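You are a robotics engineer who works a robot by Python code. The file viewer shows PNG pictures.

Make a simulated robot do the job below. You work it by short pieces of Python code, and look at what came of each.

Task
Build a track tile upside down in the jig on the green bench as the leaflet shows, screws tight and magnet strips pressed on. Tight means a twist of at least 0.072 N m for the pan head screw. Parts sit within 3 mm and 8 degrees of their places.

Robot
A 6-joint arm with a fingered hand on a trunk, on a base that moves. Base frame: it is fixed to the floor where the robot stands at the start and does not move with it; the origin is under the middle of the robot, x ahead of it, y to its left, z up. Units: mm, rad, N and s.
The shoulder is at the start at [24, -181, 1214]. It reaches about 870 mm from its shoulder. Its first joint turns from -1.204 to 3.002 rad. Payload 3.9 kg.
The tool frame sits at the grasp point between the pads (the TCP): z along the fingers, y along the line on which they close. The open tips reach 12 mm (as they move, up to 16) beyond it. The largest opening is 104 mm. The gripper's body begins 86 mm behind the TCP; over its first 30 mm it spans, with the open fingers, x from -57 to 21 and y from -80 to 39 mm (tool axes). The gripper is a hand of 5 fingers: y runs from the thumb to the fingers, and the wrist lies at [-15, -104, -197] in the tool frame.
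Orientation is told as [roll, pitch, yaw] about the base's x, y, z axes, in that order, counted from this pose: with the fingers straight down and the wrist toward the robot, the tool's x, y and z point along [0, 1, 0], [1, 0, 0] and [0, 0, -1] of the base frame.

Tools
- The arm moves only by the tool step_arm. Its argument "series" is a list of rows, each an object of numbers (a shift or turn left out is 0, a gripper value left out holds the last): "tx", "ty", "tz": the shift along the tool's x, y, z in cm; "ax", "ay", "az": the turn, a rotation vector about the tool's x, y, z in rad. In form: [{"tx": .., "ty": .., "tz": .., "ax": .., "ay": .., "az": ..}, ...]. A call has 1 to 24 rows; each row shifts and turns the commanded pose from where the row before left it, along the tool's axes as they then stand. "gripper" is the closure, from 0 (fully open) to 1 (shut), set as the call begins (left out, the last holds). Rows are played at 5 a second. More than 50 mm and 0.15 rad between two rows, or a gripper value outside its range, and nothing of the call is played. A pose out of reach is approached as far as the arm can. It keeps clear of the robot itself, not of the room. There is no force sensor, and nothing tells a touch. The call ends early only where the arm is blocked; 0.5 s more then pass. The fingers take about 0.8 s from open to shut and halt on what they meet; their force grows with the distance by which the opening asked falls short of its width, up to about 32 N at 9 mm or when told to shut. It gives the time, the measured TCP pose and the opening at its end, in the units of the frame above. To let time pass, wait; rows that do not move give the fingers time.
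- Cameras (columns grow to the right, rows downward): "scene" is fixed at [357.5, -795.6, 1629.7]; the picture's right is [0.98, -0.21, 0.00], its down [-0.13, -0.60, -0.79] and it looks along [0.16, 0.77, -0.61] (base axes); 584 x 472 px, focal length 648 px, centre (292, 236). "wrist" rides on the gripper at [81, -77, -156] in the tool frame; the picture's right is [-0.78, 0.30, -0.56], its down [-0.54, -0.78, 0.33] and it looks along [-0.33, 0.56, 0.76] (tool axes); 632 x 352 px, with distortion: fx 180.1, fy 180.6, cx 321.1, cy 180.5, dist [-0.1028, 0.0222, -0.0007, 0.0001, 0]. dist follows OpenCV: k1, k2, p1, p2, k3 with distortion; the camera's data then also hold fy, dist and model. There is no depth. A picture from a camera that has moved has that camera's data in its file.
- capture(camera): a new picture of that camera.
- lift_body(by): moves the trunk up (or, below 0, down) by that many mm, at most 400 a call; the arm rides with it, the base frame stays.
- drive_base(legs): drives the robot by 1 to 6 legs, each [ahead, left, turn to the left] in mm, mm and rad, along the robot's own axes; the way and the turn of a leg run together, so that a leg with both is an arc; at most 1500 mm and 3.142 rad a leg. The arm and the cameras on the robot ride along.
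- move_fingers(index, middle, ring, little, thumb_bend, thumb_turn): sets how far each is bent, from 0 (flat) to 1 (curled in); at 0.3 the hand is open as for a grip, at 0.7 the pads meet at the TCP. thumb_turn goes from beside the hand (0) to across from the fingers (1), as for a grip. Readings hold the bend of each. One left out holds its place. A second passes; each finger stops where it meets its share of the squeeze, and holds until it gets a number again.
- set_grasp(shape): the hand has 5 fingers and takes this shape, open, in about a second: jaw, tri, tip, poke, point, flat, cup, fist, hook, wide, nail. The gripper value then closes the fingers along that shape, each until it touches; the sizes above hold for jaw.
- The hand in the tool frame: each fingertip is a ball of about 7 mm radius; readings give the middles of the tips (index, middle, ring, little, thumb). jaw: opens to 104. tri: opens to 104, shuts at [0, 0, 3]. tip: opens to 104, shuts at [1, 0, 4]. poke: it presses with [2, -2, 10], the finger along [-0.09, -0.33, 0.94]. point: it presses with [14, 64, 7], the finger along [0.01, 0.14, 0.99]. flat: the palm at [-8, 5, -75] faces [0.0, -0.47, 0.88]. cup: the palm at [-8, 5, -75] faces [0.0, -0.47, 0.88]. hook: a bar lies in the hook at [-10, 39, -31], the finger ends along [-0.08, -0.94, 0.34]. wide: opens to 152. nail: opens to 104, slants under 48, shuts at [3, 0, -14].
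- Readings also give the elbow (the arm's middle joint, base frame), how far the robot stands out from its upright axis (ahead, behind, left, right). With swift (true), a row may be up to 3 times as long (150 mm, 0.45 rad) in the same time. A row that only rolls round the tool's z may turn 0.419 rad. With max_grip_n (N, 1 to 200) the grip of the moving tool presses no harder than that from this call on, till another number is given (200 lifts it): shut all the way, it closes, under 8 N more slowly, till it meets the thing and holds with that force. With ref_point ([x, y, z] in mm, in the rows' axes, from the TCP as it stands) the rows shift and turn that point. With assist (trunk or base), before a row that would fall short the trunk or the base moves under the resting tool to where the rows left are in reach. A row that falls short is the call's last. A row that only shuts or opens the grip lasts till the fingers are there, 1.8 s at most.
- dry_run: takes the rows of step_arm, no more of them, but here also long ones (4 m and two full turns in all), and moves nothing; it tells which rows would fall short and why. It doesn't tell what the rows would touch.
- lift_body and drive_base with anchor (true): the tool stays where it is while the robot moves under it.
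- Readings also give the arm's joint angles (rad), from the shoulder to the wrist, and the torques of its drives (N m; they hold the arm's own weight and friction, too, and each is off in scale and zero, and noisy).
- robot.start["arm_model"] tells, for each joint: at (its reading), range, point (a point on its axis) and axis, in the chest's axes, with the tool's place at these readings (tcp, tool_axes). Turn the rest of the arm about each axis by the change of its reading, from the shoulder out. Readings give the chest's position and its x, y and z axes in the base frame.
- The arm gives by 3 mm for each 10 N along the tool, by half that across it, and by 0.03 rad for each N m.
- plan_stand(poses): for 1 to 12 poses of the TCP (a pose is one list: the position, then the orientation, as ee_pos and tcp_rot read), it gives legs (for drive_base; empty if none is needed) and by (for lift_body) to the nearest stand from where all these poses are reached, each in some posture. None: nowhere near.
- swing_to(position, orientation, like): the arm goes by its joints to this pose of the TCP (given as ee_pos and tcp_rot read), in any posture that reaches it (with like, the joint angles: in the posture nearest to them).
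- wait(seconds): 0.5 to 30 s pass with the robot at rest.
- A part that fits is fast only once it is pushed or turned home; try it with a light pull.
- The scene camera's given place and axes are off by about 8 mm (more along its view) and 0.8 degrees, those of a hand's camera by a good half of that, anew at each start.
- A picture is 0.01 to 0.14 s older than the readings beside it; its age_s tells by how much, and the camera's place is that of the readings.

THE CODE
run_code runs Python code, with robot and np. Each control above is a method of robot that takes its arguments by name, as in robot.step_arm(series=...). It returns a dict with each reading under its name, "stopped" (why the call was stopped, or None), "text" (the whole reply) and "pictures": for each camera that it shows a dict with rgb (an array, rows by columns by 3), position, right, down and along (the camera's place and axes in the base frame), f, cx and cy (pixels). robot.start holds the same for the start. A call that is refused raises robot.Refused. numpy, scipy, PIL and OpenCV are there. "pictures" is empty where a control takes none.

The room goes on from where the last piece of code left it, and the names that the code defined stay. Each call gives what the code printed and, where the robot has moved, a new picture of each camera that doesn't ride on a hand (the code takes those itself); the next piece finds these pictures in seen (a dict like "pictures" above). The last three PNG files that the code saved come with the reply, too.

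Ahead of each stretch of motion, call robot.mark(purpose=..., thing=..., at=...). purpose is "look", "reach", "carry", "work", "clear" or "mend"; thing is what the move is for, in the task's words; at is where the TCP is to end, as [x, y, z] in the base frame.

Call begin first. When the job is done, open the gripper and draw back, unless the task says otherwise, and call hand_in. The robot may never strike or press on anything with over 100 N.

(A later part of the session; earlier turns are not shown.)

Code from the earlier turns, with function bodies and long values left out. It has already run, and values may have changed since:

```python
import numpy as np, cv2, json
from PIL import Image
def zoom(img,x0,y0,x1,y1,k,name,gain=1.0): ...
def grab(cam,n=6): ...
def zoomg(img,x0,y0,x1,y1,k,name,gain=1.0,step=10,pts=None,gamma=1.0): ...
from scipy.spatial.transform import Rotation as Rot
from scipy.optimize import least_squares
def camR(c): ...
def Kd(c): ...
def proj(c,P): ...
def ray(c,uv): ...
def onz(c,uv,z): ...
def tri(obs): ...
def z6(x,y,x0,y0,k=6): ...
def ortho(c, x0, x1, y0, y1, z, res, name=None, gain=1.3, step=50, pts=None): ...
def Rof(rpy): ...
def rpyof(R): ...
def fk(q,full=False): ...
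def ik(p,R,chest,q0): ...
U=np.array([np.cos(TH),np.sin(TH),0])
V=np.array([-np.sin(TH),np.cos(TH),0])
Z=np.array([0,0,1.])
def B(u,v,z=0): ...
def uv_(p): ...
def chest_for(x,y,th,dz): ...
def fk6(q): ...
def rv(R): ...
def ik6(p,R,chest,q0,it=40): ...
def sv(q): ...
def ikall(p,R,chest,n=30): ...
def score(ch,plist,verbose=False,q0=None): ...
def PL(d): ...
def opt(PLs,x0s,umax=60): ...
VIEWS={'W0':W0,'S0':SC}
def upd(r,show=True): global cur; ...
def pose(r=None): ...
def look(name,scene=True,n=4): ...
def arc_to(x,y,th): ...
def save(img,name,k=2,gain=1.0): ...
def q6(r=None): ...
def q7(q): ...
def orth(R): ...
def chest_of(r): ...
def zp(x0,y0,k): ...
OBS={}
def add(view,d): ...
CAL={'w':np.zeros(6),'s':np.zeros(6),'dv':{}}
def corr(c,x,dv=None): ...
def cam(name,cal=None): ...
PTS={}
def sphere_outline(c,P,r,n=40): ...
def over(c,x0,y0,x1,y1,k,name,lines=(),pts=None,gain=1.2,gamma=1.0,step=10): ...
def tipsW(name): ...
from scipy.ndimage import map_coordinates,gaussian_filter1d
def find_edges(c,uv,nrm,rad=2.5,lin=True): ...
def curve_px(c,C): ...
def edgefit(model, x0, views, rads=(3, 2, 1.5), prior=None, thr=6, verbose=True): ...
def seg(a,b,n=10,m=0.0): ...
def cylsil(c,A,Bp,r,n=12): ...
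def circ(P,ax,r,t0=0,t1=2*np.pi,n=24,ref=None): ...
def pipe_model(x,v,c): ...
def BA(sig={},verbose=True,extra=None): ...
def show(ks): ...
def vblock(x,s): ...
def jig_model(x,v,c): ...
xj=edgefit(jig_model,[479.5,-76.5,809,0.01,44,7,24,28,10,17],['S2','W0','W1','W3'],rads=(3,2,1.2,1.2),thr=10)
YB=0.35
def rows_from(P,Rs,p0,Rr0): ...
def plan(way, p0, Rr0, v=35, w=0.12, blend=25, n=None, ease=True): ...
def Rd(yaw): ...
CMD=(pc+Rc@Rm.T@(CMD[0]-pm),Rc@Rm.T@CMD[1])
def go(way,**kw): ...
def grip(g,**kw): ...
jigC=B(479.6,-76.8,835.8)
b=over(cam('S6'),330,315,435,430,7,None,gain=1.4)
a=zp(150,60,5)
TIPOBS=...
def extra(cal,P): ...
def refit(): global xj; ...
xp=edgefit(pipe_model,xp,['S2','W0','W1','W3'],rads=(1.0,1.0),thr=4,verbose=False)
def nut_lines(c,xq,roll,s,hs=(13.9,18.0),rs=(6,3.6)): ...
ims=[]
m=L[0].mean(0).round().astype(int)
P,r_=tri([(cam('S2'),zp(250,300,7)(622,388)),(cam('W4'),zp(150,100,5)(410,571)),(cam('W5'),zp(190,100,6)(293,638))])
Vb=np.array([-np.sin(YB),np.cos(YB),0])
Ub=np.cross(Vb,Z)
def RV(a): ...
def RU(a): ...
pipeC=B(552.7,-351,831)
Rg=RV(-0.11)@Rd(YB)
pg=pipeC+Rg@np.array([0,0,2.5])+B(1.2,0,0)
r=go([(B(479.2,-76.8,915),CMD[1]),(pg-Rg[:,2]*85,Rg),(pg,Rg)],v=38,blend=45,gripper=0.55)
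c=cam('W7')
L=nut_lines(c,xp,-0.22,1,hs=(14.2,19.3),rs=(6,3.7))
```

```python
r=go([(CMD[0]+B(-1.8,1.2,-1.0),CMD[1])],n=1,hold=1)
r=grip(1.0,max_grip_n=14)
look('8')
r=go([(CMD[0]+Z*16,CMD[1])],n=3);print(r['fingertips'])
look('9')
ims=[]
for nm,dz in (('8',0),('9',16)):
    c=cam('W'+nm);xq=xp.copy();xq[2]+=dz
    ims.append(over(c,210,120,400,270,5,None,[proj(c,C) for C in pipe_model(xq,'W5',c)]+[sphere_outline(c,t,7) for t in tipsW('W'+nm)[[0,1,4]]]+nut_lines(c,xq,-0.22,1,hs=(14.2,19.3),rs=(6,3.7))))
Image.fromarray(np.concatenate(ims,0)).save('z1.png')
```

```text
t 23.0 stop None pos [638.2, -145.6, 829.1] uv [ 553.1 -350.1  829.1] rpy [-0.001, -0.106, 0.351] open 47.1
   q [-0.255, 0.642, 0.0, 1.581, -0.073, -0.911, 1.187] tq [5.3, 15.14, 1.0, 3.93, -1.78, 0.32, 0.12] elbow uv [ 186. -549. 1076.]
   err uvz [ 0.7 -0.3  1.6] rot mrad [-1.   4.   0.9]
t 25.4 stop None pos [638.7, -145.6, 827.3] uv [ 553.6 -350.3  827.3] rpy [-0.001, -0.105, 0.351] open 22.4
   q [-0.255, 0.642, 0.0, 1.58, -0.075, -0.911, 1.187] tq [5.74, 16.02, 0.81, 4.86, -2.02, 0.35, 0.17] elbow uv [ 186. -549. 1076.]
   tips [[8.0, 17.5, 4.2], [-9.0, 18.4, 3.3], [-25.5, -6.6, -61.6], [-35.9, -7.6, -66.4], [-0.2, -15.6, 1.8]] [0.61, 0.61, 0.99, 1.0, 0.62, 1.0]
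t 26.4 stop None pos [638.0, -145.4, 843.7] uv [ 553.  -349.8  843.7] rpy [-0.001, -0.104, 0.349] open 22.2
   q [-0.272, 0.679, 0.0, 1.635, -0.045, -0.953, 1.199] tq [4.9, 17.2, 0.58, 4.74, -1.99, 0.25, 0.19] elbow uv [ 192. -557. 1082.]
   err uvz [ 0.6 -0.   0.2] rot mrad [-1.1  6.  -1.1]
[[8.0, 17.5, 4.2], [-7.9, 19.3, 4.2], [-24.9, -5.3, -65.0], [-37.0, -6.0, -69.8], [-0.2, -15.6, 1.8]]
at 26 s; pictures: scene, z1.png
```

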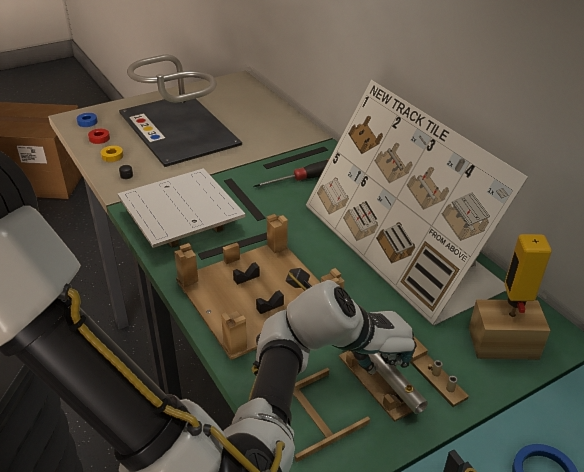

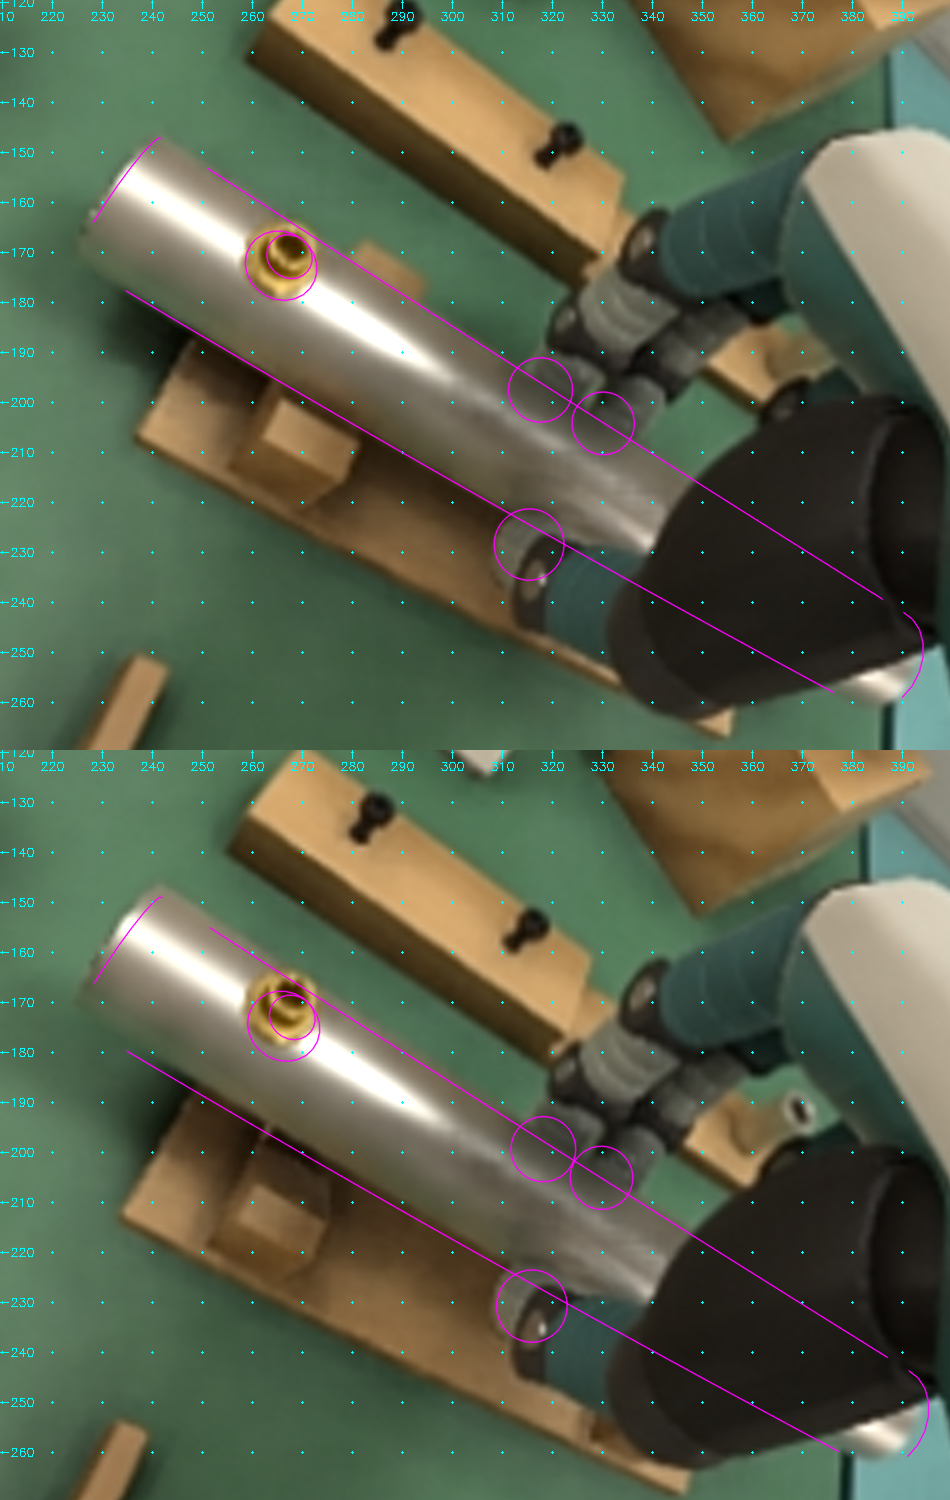

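```python
for k in VIEWS:
    if k[0]=='W':
        v=VIEWS[k];p,R=v['tcp'];print(k,R.T@(v['position']-p),Rot.from_matrix(R.T@camR(v)).as_rotvec()*1000,v['age_s'])
for i in range(3):
    w=robot.capture(camera='wrist');print(w['pictures']['wrist']['position'],w['pictures']['wrist']['along'].tolist(),w['pictures']['wrist']['age_s'],w['text'])
```

```text
W0 [  81.28  -78.12 -156.1 ] [-672.78  672.34 2507.2 ] 0.044
W1 [  82.73  -78.17 -156.73] [-673.54  672.35 2505.7 ] 0.035
W2 [  82.84  -79.81 -156.17] [-674.8   671.79 2506.43] 0.025
W3 [  81.5   -77.8  -154.73] [-673.34  671.52 2506.89] 0.032
W4 [  80.87  -78.78 -156.34] [-674.02  672.7  2508.4 ] 0.022
W5 [  81.93  -77.22 -156.09] [-673.88  672.37 2503.59] 0.04
W6 [  80.93  -78.86 -155.33] [-678.95  674.93 2505.51] 0.023
W7 [  82.11  -78.45 -156.06] [-672.68  671.77 2507.54] 0.024
W8 [  80.77  -79.07 -156.93] [-674.1   673.68 2507.48] 0.041
W9 [  81.33  -76.89 -155.6 ] [-673.02  674.56 2506.31] 0.041
[ 523.1 -100.5  990.4] [0.7092, -0.0972, -0.6983] 0.041 taken
[ 523.1 -100.5  990.4] [0.7092, -0.0972, -0.6983] 0.041 taken
[ 523.1 -100.5  990.4] [0.7092, -0.0972, -0.6983] 0.041 taken
at 26 s; pictures: none, as the robot has not moved
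```

```python
robot.mark(purpose='carry',thing='pipe',at=[float(x) for x in jigC-Z*3])
Rp=RV(0.09)@Rd(YB)
r=go([(CMD[0]+Z*72,CMD[1]),(B(479.5,-77,918),Rp),(B(479.5,-77,859),Rp)],v=35,blend=45,hold=1)
print(r['fingertips'])
look('10');c=cam('W10');p,R=pose()
xq=np.array([479.8,-78,863,0.01,0,12.5,199])
over(c,190,110,420,290,6,'z1.png',[proj(c,C) for C in pipe_model(xq,'W5',c)]+nut_lines(c,xq,0,1,hs=(14.2,19.3),rs=(6,3.7)))
c=cam('S10');over(c,200,210,330,340,10,'z2.png',[proj(c,C) for C in pipe_model(xq,'S5',c)]+nut_lines(c,xq,0,-1,hs=(14.2,19.3),rs=(6,3.7)),gain=1.4)
```

```text
t 30.3 stop None pos [478.5, 86.2, 858.6] uv [479.9 -78.3 858.6] rpy [0.002, 0.087, 0.349] open 22.1
   q [0.353, 0.0, 0.0, 1.328, -0.428, -1.311, 0.885] tq [13.74, 2.94, 0.75, 6.38, -1.98, 0.43, 0.14] elbow uv [ 152. -284. 1039.]
   err uvz [ 0.4 -1.3 -0.4] rot mrad [ 2.  -3.  -1.2]
[[9.1, 17.8, 3.9], [-7.9, 19.3, 4.2], [-24.1, -4.2, -66.5], [-37.0, -6.0, -69.8], [-0.1, -14.9, 1.7]]
at 30 s; pictures: scene, z1.png, z2.png
```

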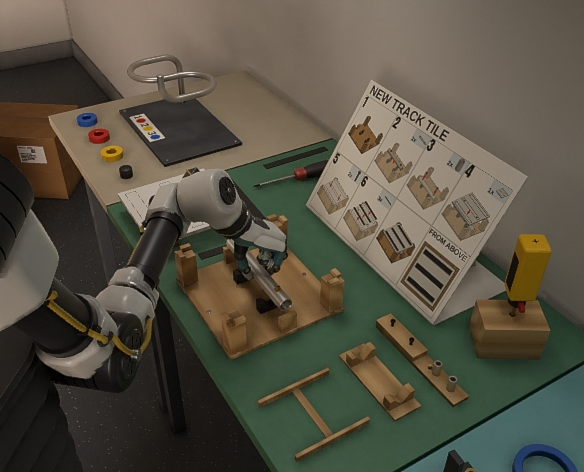

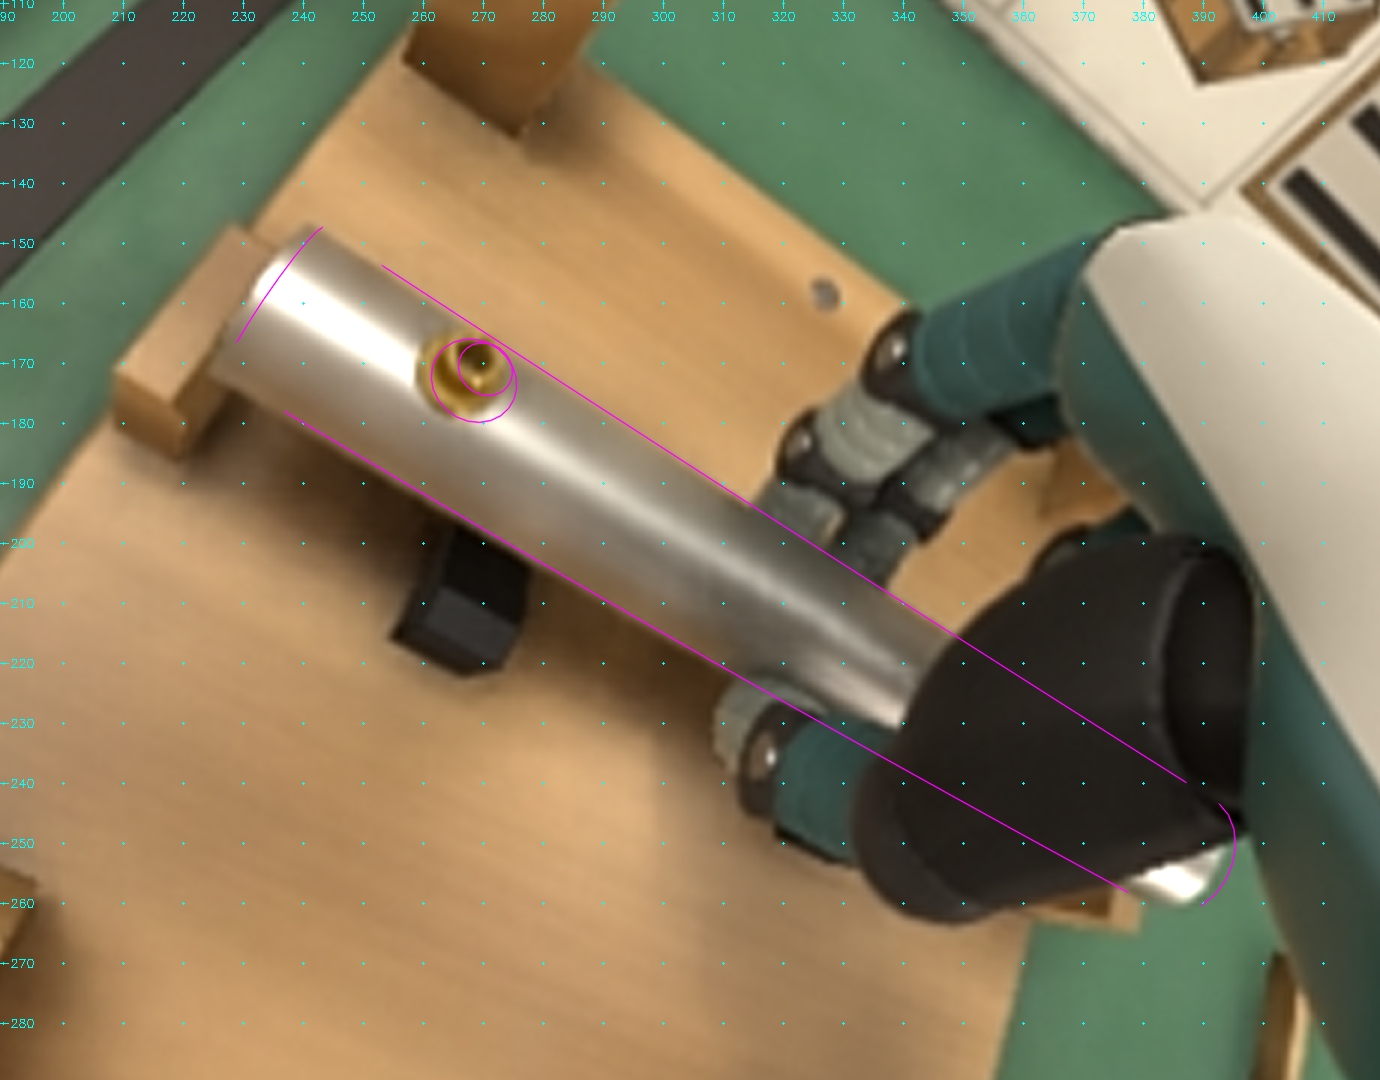

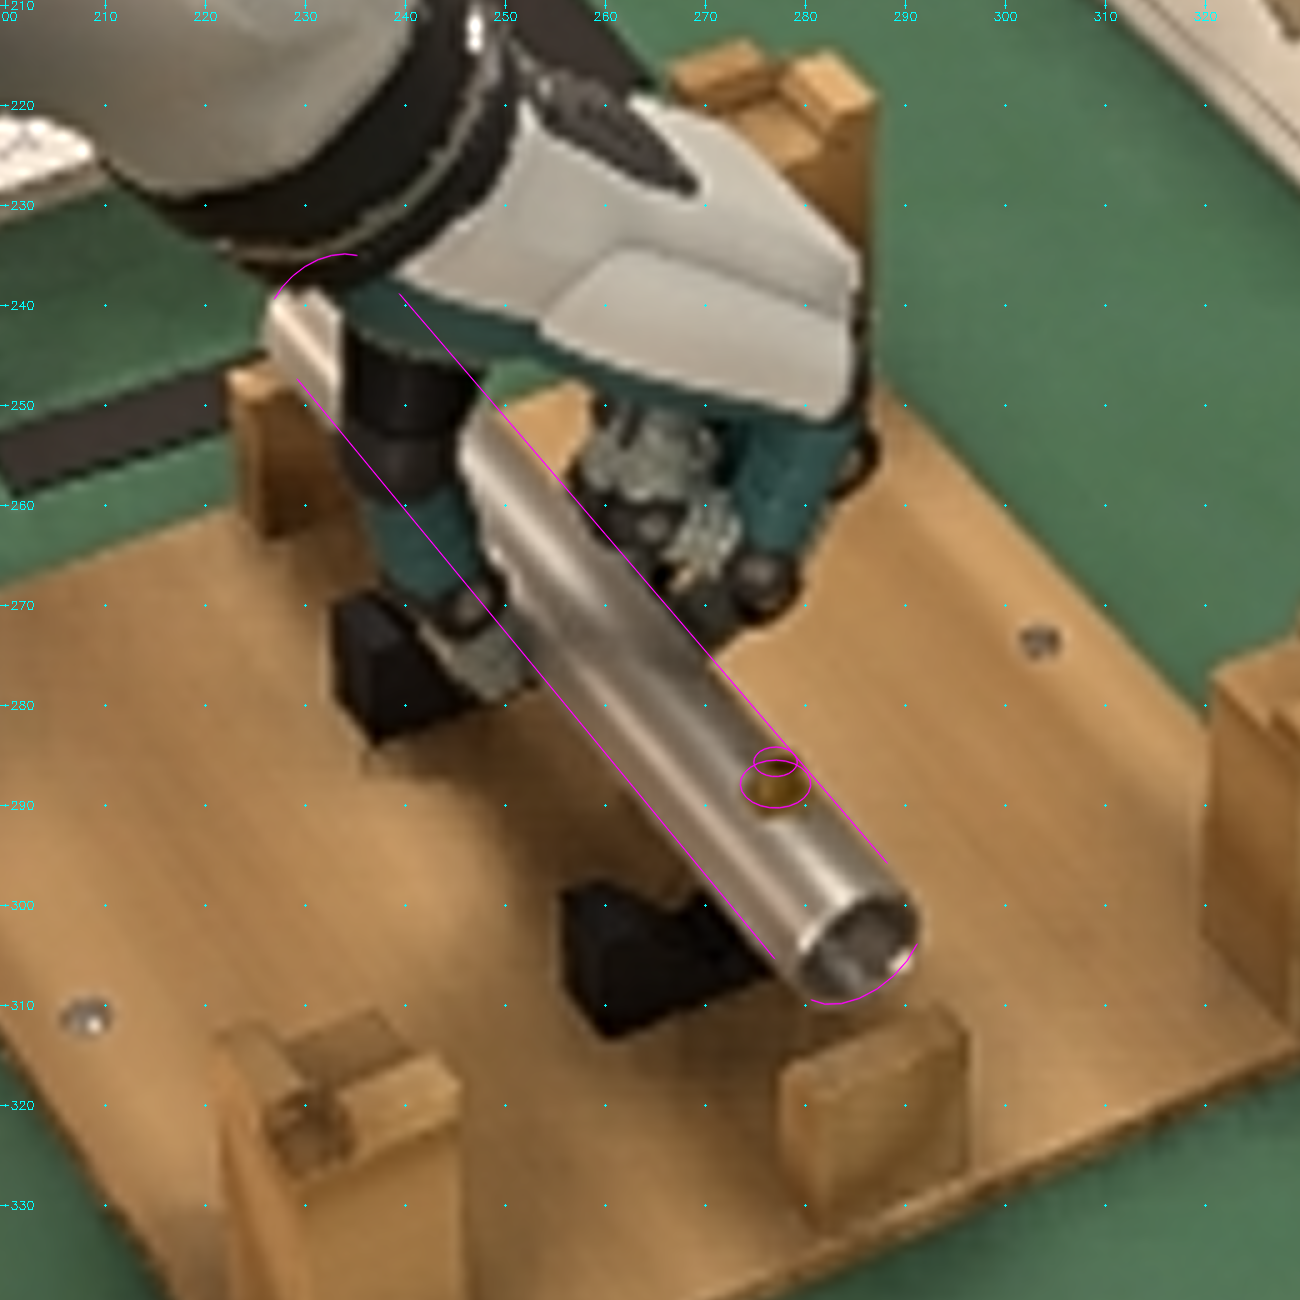

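```python
def gray(v): return cv2.cvtColor(np.asarray(v['rgb'],np.float32),cv2.COLOR_RGB2GRAY)
def rays(c,uv):
    K,d=Kd(c);xd=(uv[:,0]-K[0,2])/K[0,0];yd=(uv[:,1]-K[1,2])/K[1,1];x,y=xd.copy(),yd.copy()
    for i in range(40):
        r2=x*x+y*y;f=1+d[0]*r2+d[1]*r2**2;x=(xd-2*d[2]*x*y-d[3]*(r2+2*x*x))/f;y=(yd-d[2]*(r2+2*y*y)-2*d[3]*x*y)/f
    v=np.c_[x,y,np.ones_like(x)]@camR(c).T;return v/np.linalg.norm(v,axis=1)[:,None]
def track(cr,cn,P,nrm=Z,h=6,srch=4):
    m=proj(cn,P)[0];H,Wd=cn['rgb'].shape[:2]
    if not(h+srch+2<m[0]<Wd-h-srch-2 and h+srch+2<m[1]<H-h-srch-2) or (P-cn['position'])@cn['along']<=0: return None,0
    g=np.mgrid[-h:h+1,-h:h+1];off=np.c_[g[1].ravel(),g[0].ravel()].astype(float);uv=m+off
    v=rays(cn,uv);X=cn['position']+v*(((P-cn['position'])@nrm)/(v@nrm))[:,None];ur=proj(cr,X)
    if ur.min()<1 or ur[:,0].max()>cr['rgb'].shape[1]-2 or ur[:,1].max()>cr['rgb'].shape[0]-2: return None,0
    wt=np.exp(-(off**2).sum(1)/(2*(h*0.6)**2))
    def samp(c,u):
        a=cv2.remap(np.asarray(c['rgb'],np.float32),u[:,0].astype(np.float32)[None],u[:,1].astype(np.float32)[None],cv2.INTER_CUBIC)[0].astype(float)
        a=a-(a*wt[:,None]).sum(0)/wt.sum();a=(a*np.sqrt(wt)[:,None]).ravel();return a/(np.linalg.norm(a)+1e-9)
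    cn=dict(cn);cn['rgb']=np.asarray(cn['rgb'],np.float32)
    T=samp(cr,ur);best=max(((samp(cn,uv+[a,b])@T,a,b) for a in range(-srch,srch+1) for b in range(-srch,srch+1)))
    s=np.array(best[1:],float)
    for it in range(8):
        f0=samp(cn,uv+s);J=np.c_[samp(cn,uv+s+[.25,0])-samp(cn,uv+s-[.25,0]),samp(cn,uv+s+[0,.25])-samp(cn,uv+s-[0,.25])]*2
        s+=np.clip(np.linalg.lstsq(J,T-f0,rcond=None)[0],-.5,.5)
    return m+s,samp(cn,uv+s)@T
# leaflet plane
a=zp(0,0,3);o=[tri([(cam('S0'),a(1115,240)),(cam('W1'),zp(130,35,6)(1190,263))])[0],tri([(cam('S0'),a(1582,528)),(cam('W3'),zp(290,0,7)(760,128)),(cam('W2'),zp(130,50,5)(1077,787))])[0],
 tri([(cam('S0'),zp(250,300,7)(1285,172)),(cam('W3'),zp(205,125,9)(752,292)),(cam('W1'),zp(130,110,7)(1107,808))])[0],tri([(cam('S0'),a(918,615)),(cam('W1'),zp(130,35,6)(786,510))])[0]]
LEAF=np.array(o);print([uv_(p).round(1) for p in LEAF]);LN=np.linalg.svd(LEAF-LEAF.mean(0))[2][2];LP=LEAF.mean(0);print(uv_(LN))
def onplane(c,uv,P,n):
    v=ray(c,uv);return c['position']+v*((P-c['position'])@n)/(v@n)
# auto features on the leaflet, from the scene picture
c0=cam('S0');mask=np.zeros((472,584),np.uint8);cv2.fillPoly(mask,[proj(c0,LP+(LEAF-LP)*0.93).round().astype(np.int32)],255)
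fs=cv2.goodFeaturesToTrack(cv2.GaussianBlur(gray(c0),(0,0),1.5),36,0.03,13,mask=mask,blockSize=5)[:,0]
NRM={}
for i,f in enumerate(fs):
    k='#L%d'%i;P=onplane(c0,f,LP,LN);OBS[k]={'S':np.array(f,float)};NRM[k]=LN
    for v in ['W0','W1','W3','W4','W5','W6','W7','W10']:
        uv,q=track(c0,cam(v),P,LN,h=6,srch=2)
        if uv is not None and q>0.93: OBS[k][v]=uv
    if len(OBS[k])<2: del OBS[k]
for v,ref in (('W10','W6'),('W7','W5')):
  for k in ['jsF','jsB','plBR','postFL_in','scrL','scrR','rkFL','rkBL','rkBR']:
    if ref in OBS[k]:
        uv,q=track(cam(ref),cam(v),onz(cam(ref),OBS[k][ref],PTS[k][2]));print(v,k,uv,round(q,3))
        if q>0.9: OBS[k][v]=uv
sd=BA(extra=extra);refit()
```

```text
[array([ 859.3,  129.1, 1062.9]), array([ 858.8, -296.4, 1068. ]), array([ 710.3, -299.3,  806.4]), array([703.2, 119.6, 808.1])]
[-0.86 -0.    0.51]
W10 jsF [264.74 304.87] 0.84
W10 jsB [326.79 158.49] 0.976
W10 plBR [200.93  65.06] 0.97
W10 postFL_in [194.4  261.83] 0.795
W7 scrL [287.47 123.52] 0.979
W7 scrR [319.96 148.45] 0.97
W7 rkFL [260.25 123.46] 0.996
W7 rkBL [271.7  110.02] 0.998
W7 rkBR [332.09 155.48] 0.989
w [-0.6  -0.8   4.05] [-3.36  0.53  2.65] sd [0.69 0.49 0.78] [1.12 0.84 0.96]
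s [ 3.02 -7.83 10.13] [ -6.25  -4.   -19.69] sd [0.95 1.03 1.08] [0.95 0.96 1.14]
S 63 rms 0.14 [] 
W0 29 rms 0.15 [] [-0.02 -0.35  0.16  0.19 -0.02 -0.82]
W1 38 rms 0.16 [] [-0.05 -0.15 -0.6  -2.12 -1.03 -0.68]
W10 23 rms 0.03 [] [ 0.16 -0.54 -0.78  0.02  1.73 -1.02]
W2 20 rms 0.24 [] [ 0.23  0.23 -0.17  0.06 -1.3   0.29]
W3 32 rms 0.1 [] [ 0.2  -0.35  0.28 -0.49 -0.43 -0.64]
W4 19 rms 0.12 [] [0.18 0.73 0.25 0.31 0.22 1.18]
W5 14 rms 0.13 [] [-0.43 -0.4   0.36  1.65 -0.73 -0.49]
W6 26 rms 0.05 [] [-0.06  1.23  0.45  1.3  -0.36  1.37]
W7 12 rms 0.1 [] [-0.34 -0.27 -0.05 -0.08 -0.48  0.56]
jig [479.425, -77.799, 811.333, 0.011, 44.822, 8.003, 23.821, 23.227, 6.906, 15.901]
at 30 s; pictures: none, as the robot has not moved
```

```python
def pipe_frame(xq,roll):
    u,vv,z,yaw,pit=xq[:5];C=B(u,vv,z);d=V*np.cos(yaw)-U*np.sin(yaw)+Z*pit;d/=np.linalg.norm(d);e=np.cross(d,Z);e/=np.linalg.norm(e)
    return C,d,np.cross(e,d)*np.cos(roll)+e*np.sin(roll)
def pipe_held(x,v,c):
    C,d,up=pipe_frame(x,0);r=x[5];L=x[6]
    if v[0]=='W': return cylsil(c,C+d*96,C+d*82,r,6)+cylsil(c,C+d*60,C+d*22,r,14)+[circ(C+d*L/2,d,r,-1.2,0.9,10,Z),circ(C-d*L/2,d,r,-0.8,0.1,5,Z)]
    return cylsil(c,C-d*20,C-d*92,r,20)+[circ(C-d*L/2,d,r,1.8,4.4,10,Z),cylsil(c,C+d*97,C+d*80,r,5)[0],cylsil(c,C+d*97,C+d*80,r,5)[1]][:1]
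def dark_center(c,m,rad=3.2,bright=False):
    g=cv2.resize(gray(c),None,fx=1,fy=1);m=np.array(m,float)
    t=np.arange(-5,5.01,0.2);X,Y=np.meshgrid(t,t)
    for it in range(6):
        a=map_coordinates(g,[m[1]+Y,m[0]+X],order=3);k=np.hypot(X,Y)<rad;lo=np.percentile(a[k],3);hi=np.percentile(a[k],90)
        wt=np.clip(((lo+hi)/2+0.15*(hi-lo)-a)/(0.4*(hi-lo)),0,1)*k;m=m+[(wt*X).sum()/wt.sum(),(wt*Y).sum()/wt.sum()]
    return m
def nut_roll(c,xq,s,h,r0=0):
    C,d,up=pipe_frame(xq,r0);m=dark_center(c,proj(c,C+s*71*d+up*h)[0])
    def f(x):
        C,d,up=pipe_frame(xq,x[0]);return proj(c,C+x[1]*d+up*h)[0]-m
    return least_squares(f,[r0,s*71]).x,m
# reference: pipe in its rest, untouched
def pipe_rest(x,v,c):
    C,d,up=pipe_frame(x,0);r=x[5];L=x[6]
    if v in('W4','W5'): return cylsil(c,C+d*96,C+d*82,r,6)+cylsil(c,C+d*45,C+d*18,r,14)+[circ(C+d*L/2,d,r,-1.2,0.9,10,Z)]
    return pipe_model(x,v,c)
xr=edgefit(pipe_rest,[552.7,-351,831,0.01,0,12.6,199],['S2','W1','W3','W4','W5'],rads=(1.2,1.0),thr=4,prior=[5,5,5,.02,.002,.3,1]);print(xr.round(3).tolist())
for h in(18.5,19.3,20): print(h,[nut_roll(cam(v),xr,1,h)[0].round(3).tolist() for v in('W4','W5')])
xq=edgefit(pipe_held,[479.8,-76.5,863,0.01,0,xr[5],xr[6]],['W10','S10'],rads=(2,1.2,1.0),thr=4,prior=[5,5,5,.05,.05,.1,.3]);print(xq.round(3).tolist())
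for h in(18.5,19.3,20): print(h,nut_roll(cam('W10'),xq,1,h))
c=cam('W10');over(c,210,135,410,275,7,'z1.png',[proj(c,C) for C in pipe_held(xq,'W',c)]+nut_lines(c,xq,0,1,hs=(14.2,19.3),rs=(6,3.7)))
```

```text
S2 ['-0.10(24)', '0.02(30)', '0.02(8)', '-0.10(8)']
W1 ['-0.09(13)', '0.22(21)', '-0.07(8)', '-0.28(7)']
W3 ['0.01(22)', '-0.07(27)', '0.12(8)']
W4 ['0.02(5)', '0.05(6)', '0.06(14)', '0.14(3)', '-0.15(10)']
W5 ['-0.09(6)', '-0.06(6)', '0.00(14)', '-0.07(13)', '0.11(10)']
[552.602, -351.356, 830.834, 0.01, -0.002, 12.64, 198.25]
18.5 [[0.04, 70.714], [0.018, 70.767]]
19.3 [[0.02, 70.769], [-0.006, 70.832]]
20 [[0.004, 70.818], [-0.025, 70.887]]
W10 ['0.06(6)', '-0.00(6)', '0.00(14)', '0.00(14)', '-0.06(8)', '0.03(4)']
S10 ['0.01(20)', '0.02(20)', '0.07(9)']
[479.145, -76.912, 861.845, 0.015, 0.006, 12.64, 197.968]
18.5 (array([ 0.11, 70.78]), array([268.66, 168.72]))
19.3 (array([ 0.08, 70.86]), array([268.66, 168.72]))
20 (array([ 0.06, 70.92]), array([268.66, 168.72]))
at 30 s; pictures: z1.png
```

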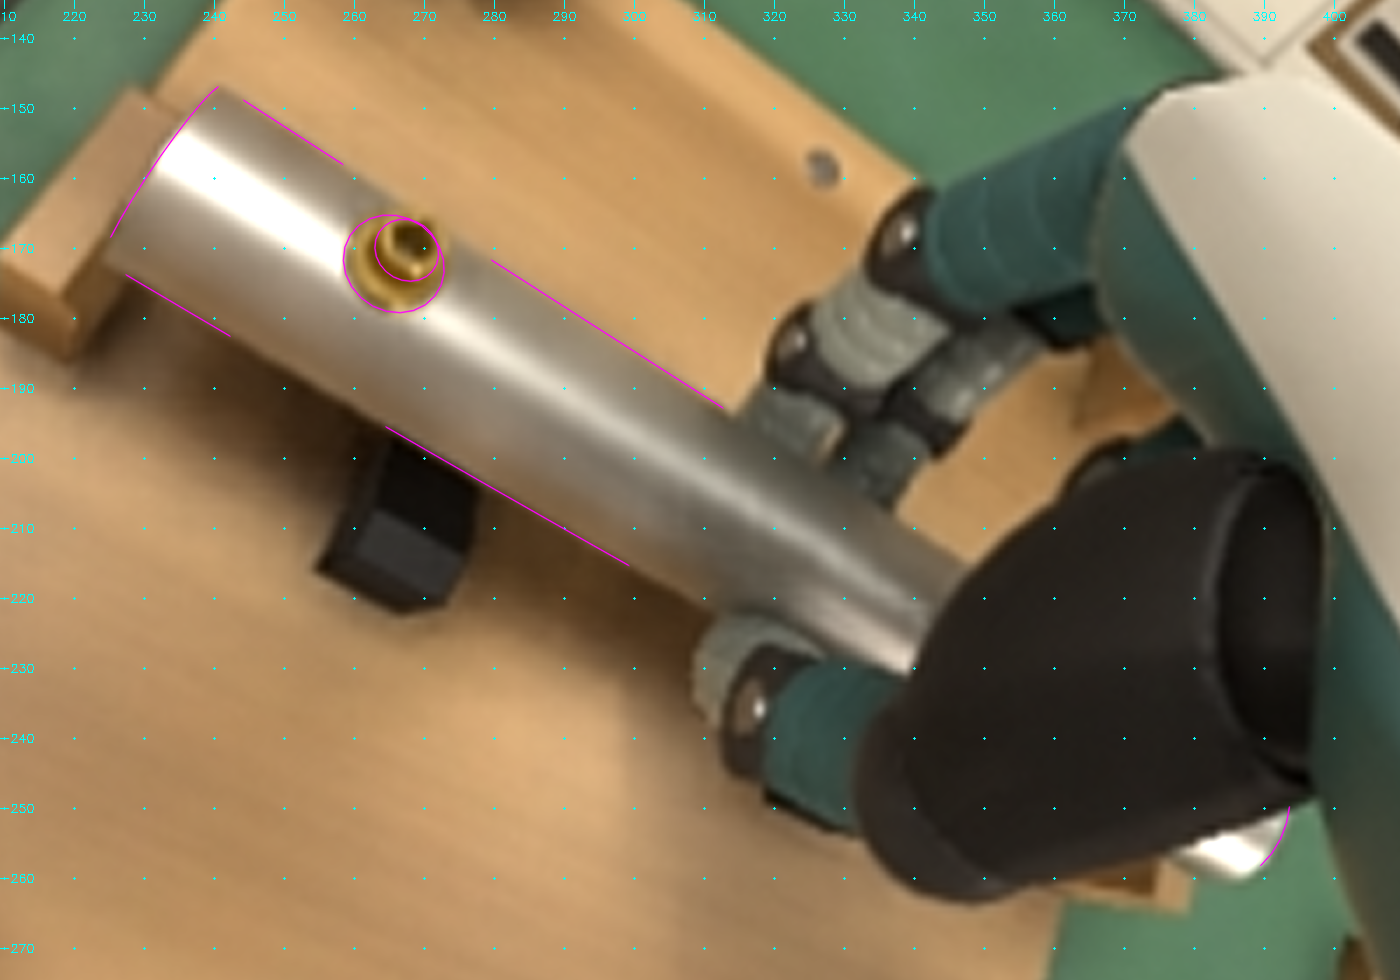

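```python
def nutims(lst,name):
    cols=[]
    for v,x,roll,s in lst:
        c=cam(v);L=nut_lines(c,x,roll,s,hs=(14.2,19.4,19.4),rs=(6,3.7,2.4));m=L[0].mean(0).round().astype(int)
        cols.append(np.concatenate([over(c,m[0]-11,m[1]-11,m[0]+11,m[1]+11,18,None,L,step=0),over(c,m[0]-11,m[1]-11,m[0]+11,m[1]+11,18,None,step=0)],0))
    Image.fromarray(np.concatenate(cols,1)).save(name)
nutims([('W5',xr,0,1),('W10',xq,0.05,1),('S2',xr,0,-1),('S10',xq,0.05,-1)],'z1.png')
def nut_model(xq,s):
    def m(x,v,c):
        C,d,up=pipe_frame(xq,x[0]);P=C+x[1]*d
        return [circ(P+up*x[2],up,x[3],n=40)]
    return m
for v,x in(('W5',xr),('W10',xq)):
    print(v,edgefit(nut_model(x,1),[0.03,71,13.8,6.2],[v],rads=(1.2,1.0),thr=4,prior=[1,3,0.01,1]).round(3).tolist())
for v,x in(('S2',xr),('S10',xq)):
    print(v,edgefit(nut_model(x,-1),[0.03,-71,13.8,6.2],[v],rads=(1.0,0.8),thr=4,prior=[1,3,0.01,1]).round(3).tolist())
```

```text
W5 ['-0.03(34)']
W5 [-0.028, 71.068, 13.8, 6.206]
W10 ['-0.05(37)']
W10 [0.01, 70.846, 13.8, 6.026]
S2 ['-0.03(39)']
S2 [-0.029, -71.815, 13.8, 6.415]
S10 ['0.03(25)']
S10 [0.052, -72.781, 13.8, 6.028]
at 30 s; pictures: z1.png
```

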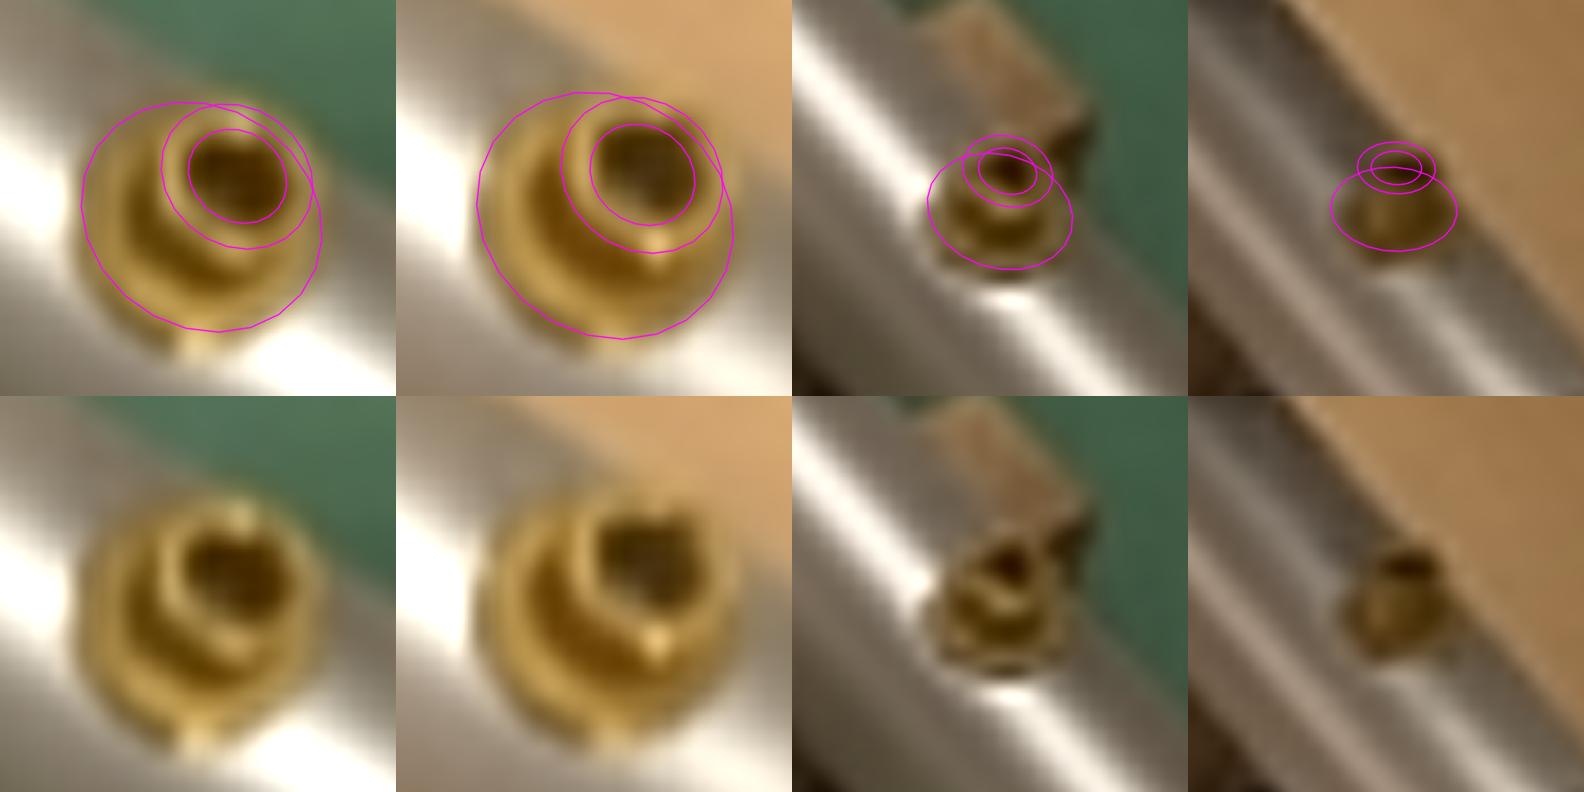

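```python
def moved(Pobj,Ptgt,dR=np.eye(3)):
    return (Ptgt+dR@(CMD[0]-Pobj),dR@CMD[1])
def localize(v,refs,keys=None,qmin=0.92,verbose=True):
    c=cam(v);n=0
    for k in (keys or list(PTS)):
        if k in MOVED: continue
        best=(None,0)
        rr=[r for r in refs if r in OBS.get(k,{})]
        if k[0]=='#' : rr=rr+['S']
        for r in rr[:2]:
            nr=NRM.get(k,Z);cr=cam(r);P=onplane(cr,OBS[k][r],PTS[k],nr)
            uv,q=track(cr,c,P,nr,srch=3)
            if q>best[1]: best=(uv,q)
            if q>0.96: break
        if best[1]>qmin: OBS[k][v]=best[0];n+=1
    ks=[k for k in PTS if v in OBS.get(k,{})];P=np.array([PTS[k] for k in ks]);uv=np.array([OBS[k][v] for k in ks])
    def f(x): return np.r_[((proj(corr(VIEWS[v],CAL['w'],x),P)-uv)/0.2).ravel(),x/np.r_[[0.6]*3,[0.0015]*3]]
    s=least_squares(f,np.zeros(6),loss='soft_l1',x_scale=[1,1,1,.002,.002,.002]);CAL['dv'][v]=s.x
    e=proj(cam(v),P)-uv
    for k,ee in zip(ks,e):
        if np.abs(ee).max()>1.0: del OBS[k][v]
    if verbose: print('loc',v,len(ks),[k for k in ks if k[0]!='#'],'rms %.2f'%np.sqrt(np.median(e**2)),'dv',uv_(s.x[:3]),s.x[3:]*1e3)
MOVED={'nutL','nutR'}
seat=B(xj[0],xj[1],xj[2]+xj[8]+17.7);print(uv_(seat))
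dR=Rot.from_rotvec(Z*-0.004).as_matrix()@RU(-0.004)@RV(-0.06)
r=go([moved(B(*xq[:3]),seat+Z*3.5,dR)],n=4,hold=1)
look('11');localize('W11',['W10','W6'])
xq2=edgefit(pipe_held,[479.4,-77.8,839.4,0.011,0,xr[5],xr[6]],['W11','S11'],rads=(2,1.2,1.0),thr=4,prior=[5,5,5,.05,.05,.1,.3]);print(xq2.round(3).tolist())
print(nut_roll(cam('W11'),xq2,1,19.3))
print(edgefit(nut_model(xq2,1),[0.0,71,13.8,6.2],['W11'],rads=(1.2,1.0),thr=4,prior=[1,3,0.01,1]).round(3).tolist())
nutims([('W5',xr,0,1),('W11',xq2,0.0,1),('S2',xr,0,-1),('S11',xq2,0.0,-1)],'z1.png')
c=cam('W11');over(c,190,115,410,285,6,'z2.png',[proj(c,C) for C in pipe_held(xq2,'W',c)])
```

```text
[479.43 -77.8  835.94]
t 31.4 stop None pos [477.9, 86.2, 838.9] uv [479.3 -78.1 838.9] rpy [-0.002, 0.035, 0.347] open 22.2
   q [0.323, -0.014, 0.0, 1.278, -0.497, -1.211, 0.939] tq [12.34, 3.33, 0.98, 5.58, -1.94, 0.25, 0.17] elbow uv [ 139. -288. 1034.]
   err uvz [-0.7 -0.2  2.3] rot mrad [2.  5.  1.1]
loc W11 24 ['jsB', 'plBR'] rms 0.03 dv [-1.04 -0.69 -0.51] [-0.82 -0.41 -0.94]
W11 ['-0.15(6)', 'nan(0)', '0.09(14)', '0.03(13)', '-0.02(8)', '-0.07(2)']
S11 ['0.48(7)', '-0.35(4)', '0.26(7)']
[479.119, -78.138, 841.173, 0.042, -0.001, 12.481, 198.347]
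(array([ 0. , 73.5]), array([264.12, 169.65]))
W11 ['-0.03(21)']
[-0.022, 71.069, 13.8, 5.531]
at 31 s; pictures: scene, z1.png, z2.png
```

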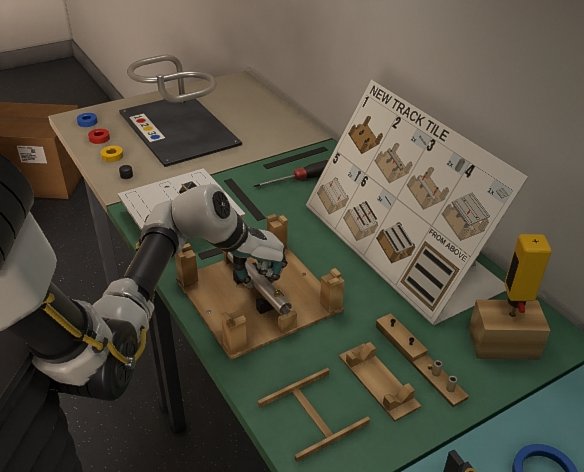

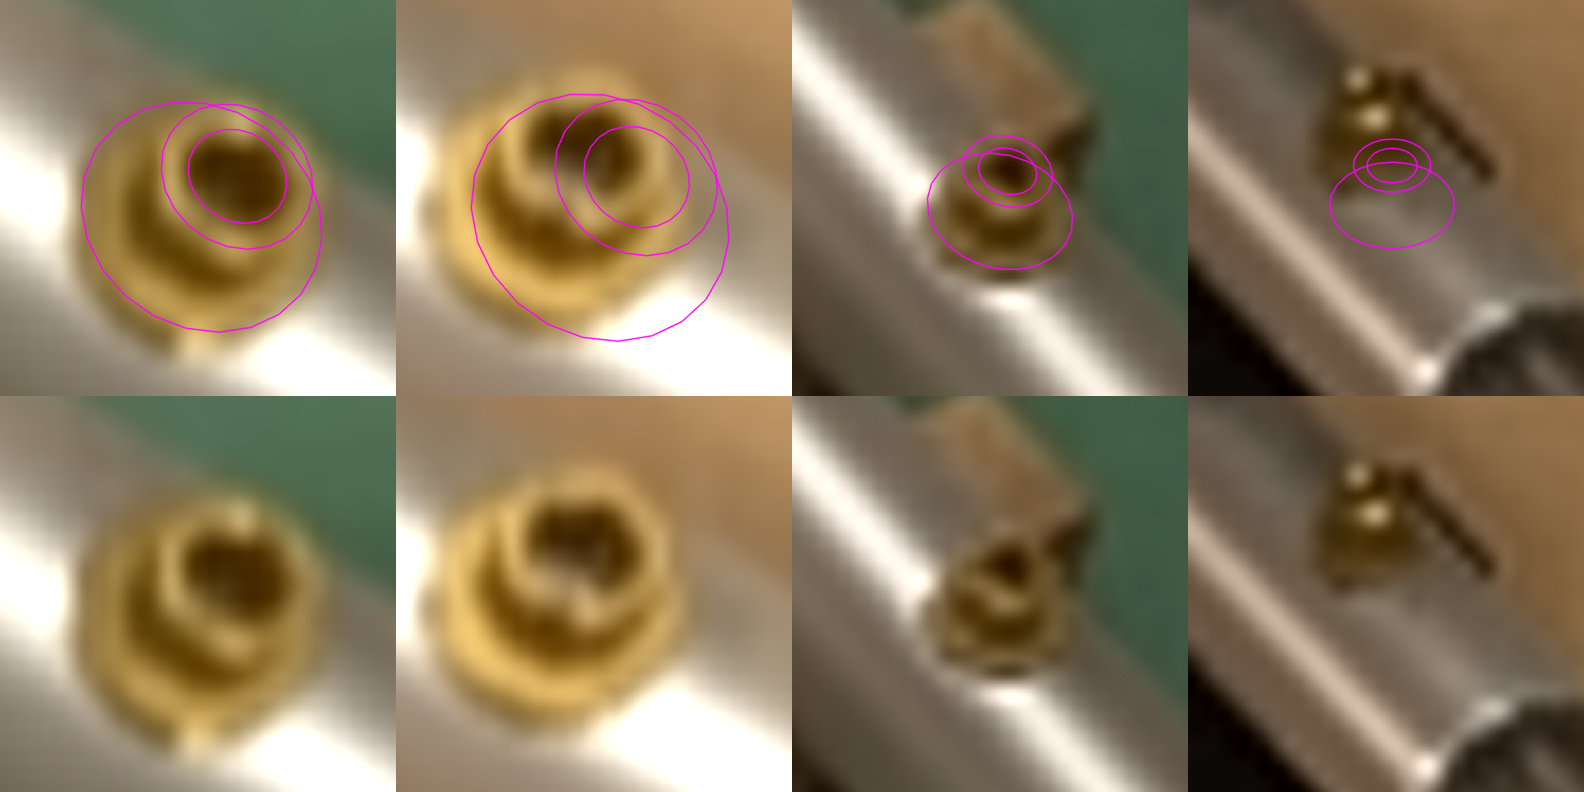

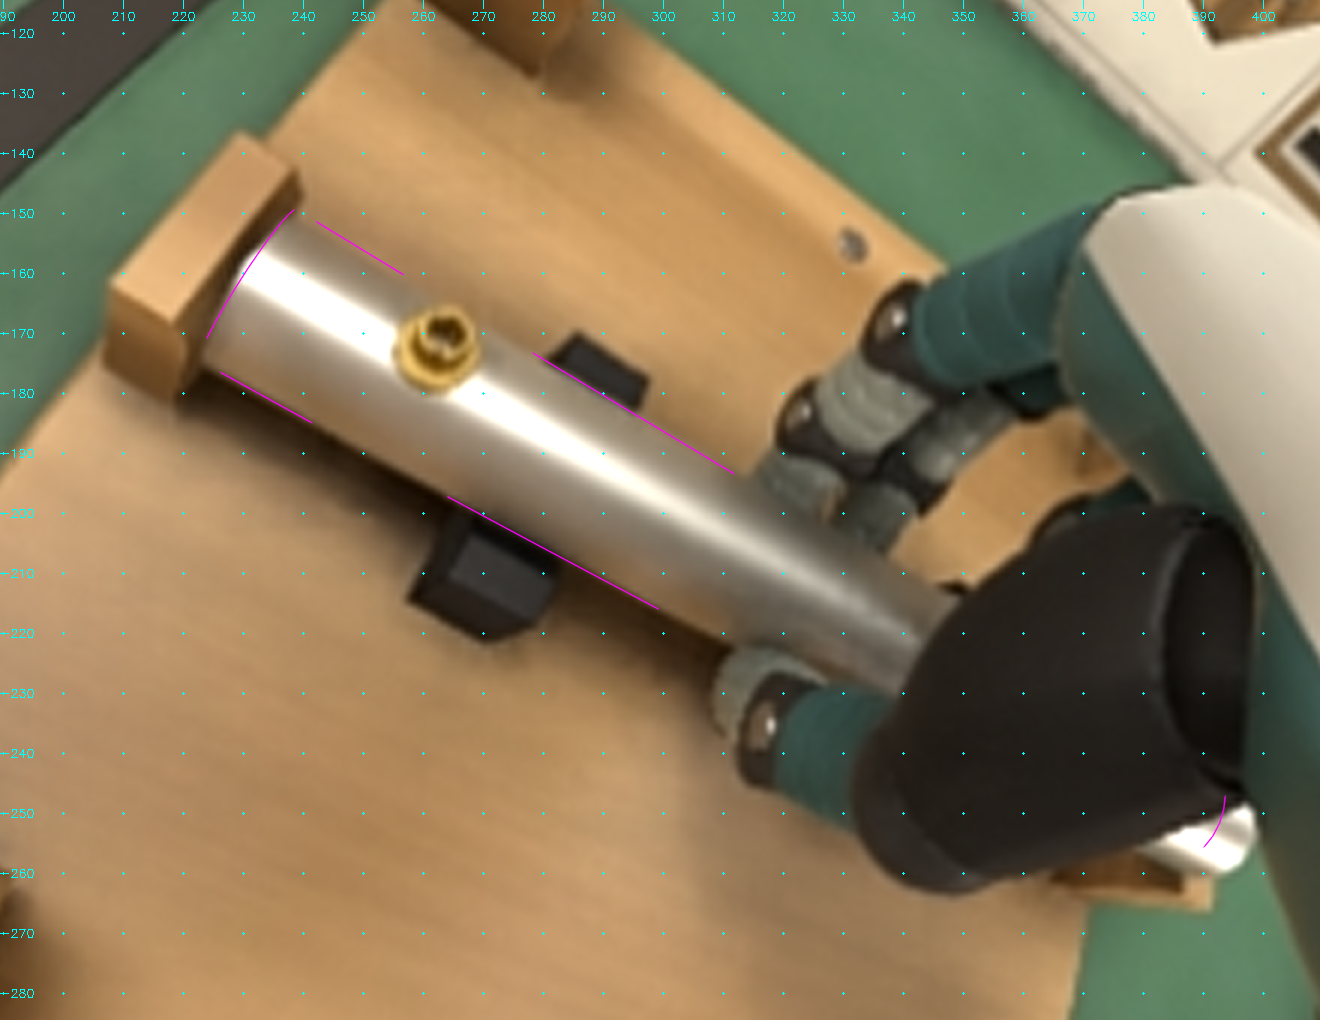

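```python
xq2=edgefit(pipe_held,[479.4,-77.8,843,0.011,-0.08,xr[5],xr[6]],['W11','S11'],rads=(2.5,2,1.2,1.0),thr=4,prior=[5,5,5,.05,.05,.1,.3]);print(xq2.round(3).tolist())
c=cam('S11');a=over(c,260,275,310,340,12,None,[proj(c,C) for C in pipe_held(xq2,'S',c)],gain=1.5,step=5);b=over(cam('S6'),260,275,310,340,12,None,gain=1.5,step=5);Image.fromarray(np.concatenate([a,b],1)).save('z1.png')
def stop_lines(c,vi,vo,zt,s,hw=15):
    Pp=lambda a,b,z: B(xj[0],xj[1],z)+a*Ub+s*b*Vb
    return [proj(c,np.array([Pp(-hw,vi,zt),Pp(hw,vi,zt),Pp(hw,vo,zt),Pp(-hw,vo,zt),Pp(-hw,vi,zt),Pp(-hw,vi,811),Pp(hw,vi,811)]))]
c=cam('W6');a=over(c,195,140,250,200,12,None,stop_lines(c,102,110,844,1),step=5);b=over(c,335,225,390,285,12,None,stop_lines(c,102,110,844,-1),step=5,gain=1.5);Image.fromarray(np.concatenate([a,b],1)).save('z2.png')
c=cam('W3');a=over(c,110,205,165,260,12,None,stop_lines(c,102,110,844,-1),step=5);c=cam('W11');b=over(c,195,130,250,185,12,None,stop_lines(c,102,110,844,1),step=5);Image.fromarray(np.concatenate([a,b],1)).save('z3.png')
```

```text
W11 ['-0.04(6)', '0.01(6)', '0.01(14)', '0.00(14)', '0.04(10)', '0.04(4)']
S11 ['-0.01(20)', '0.04(18)', '-0.06(9)']
[479.101, -77.542, 842.389, 0.013, -0.096, 12.654, 198.12]
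at 31 s; pictures: z1.png, z2.png, z3.png
```

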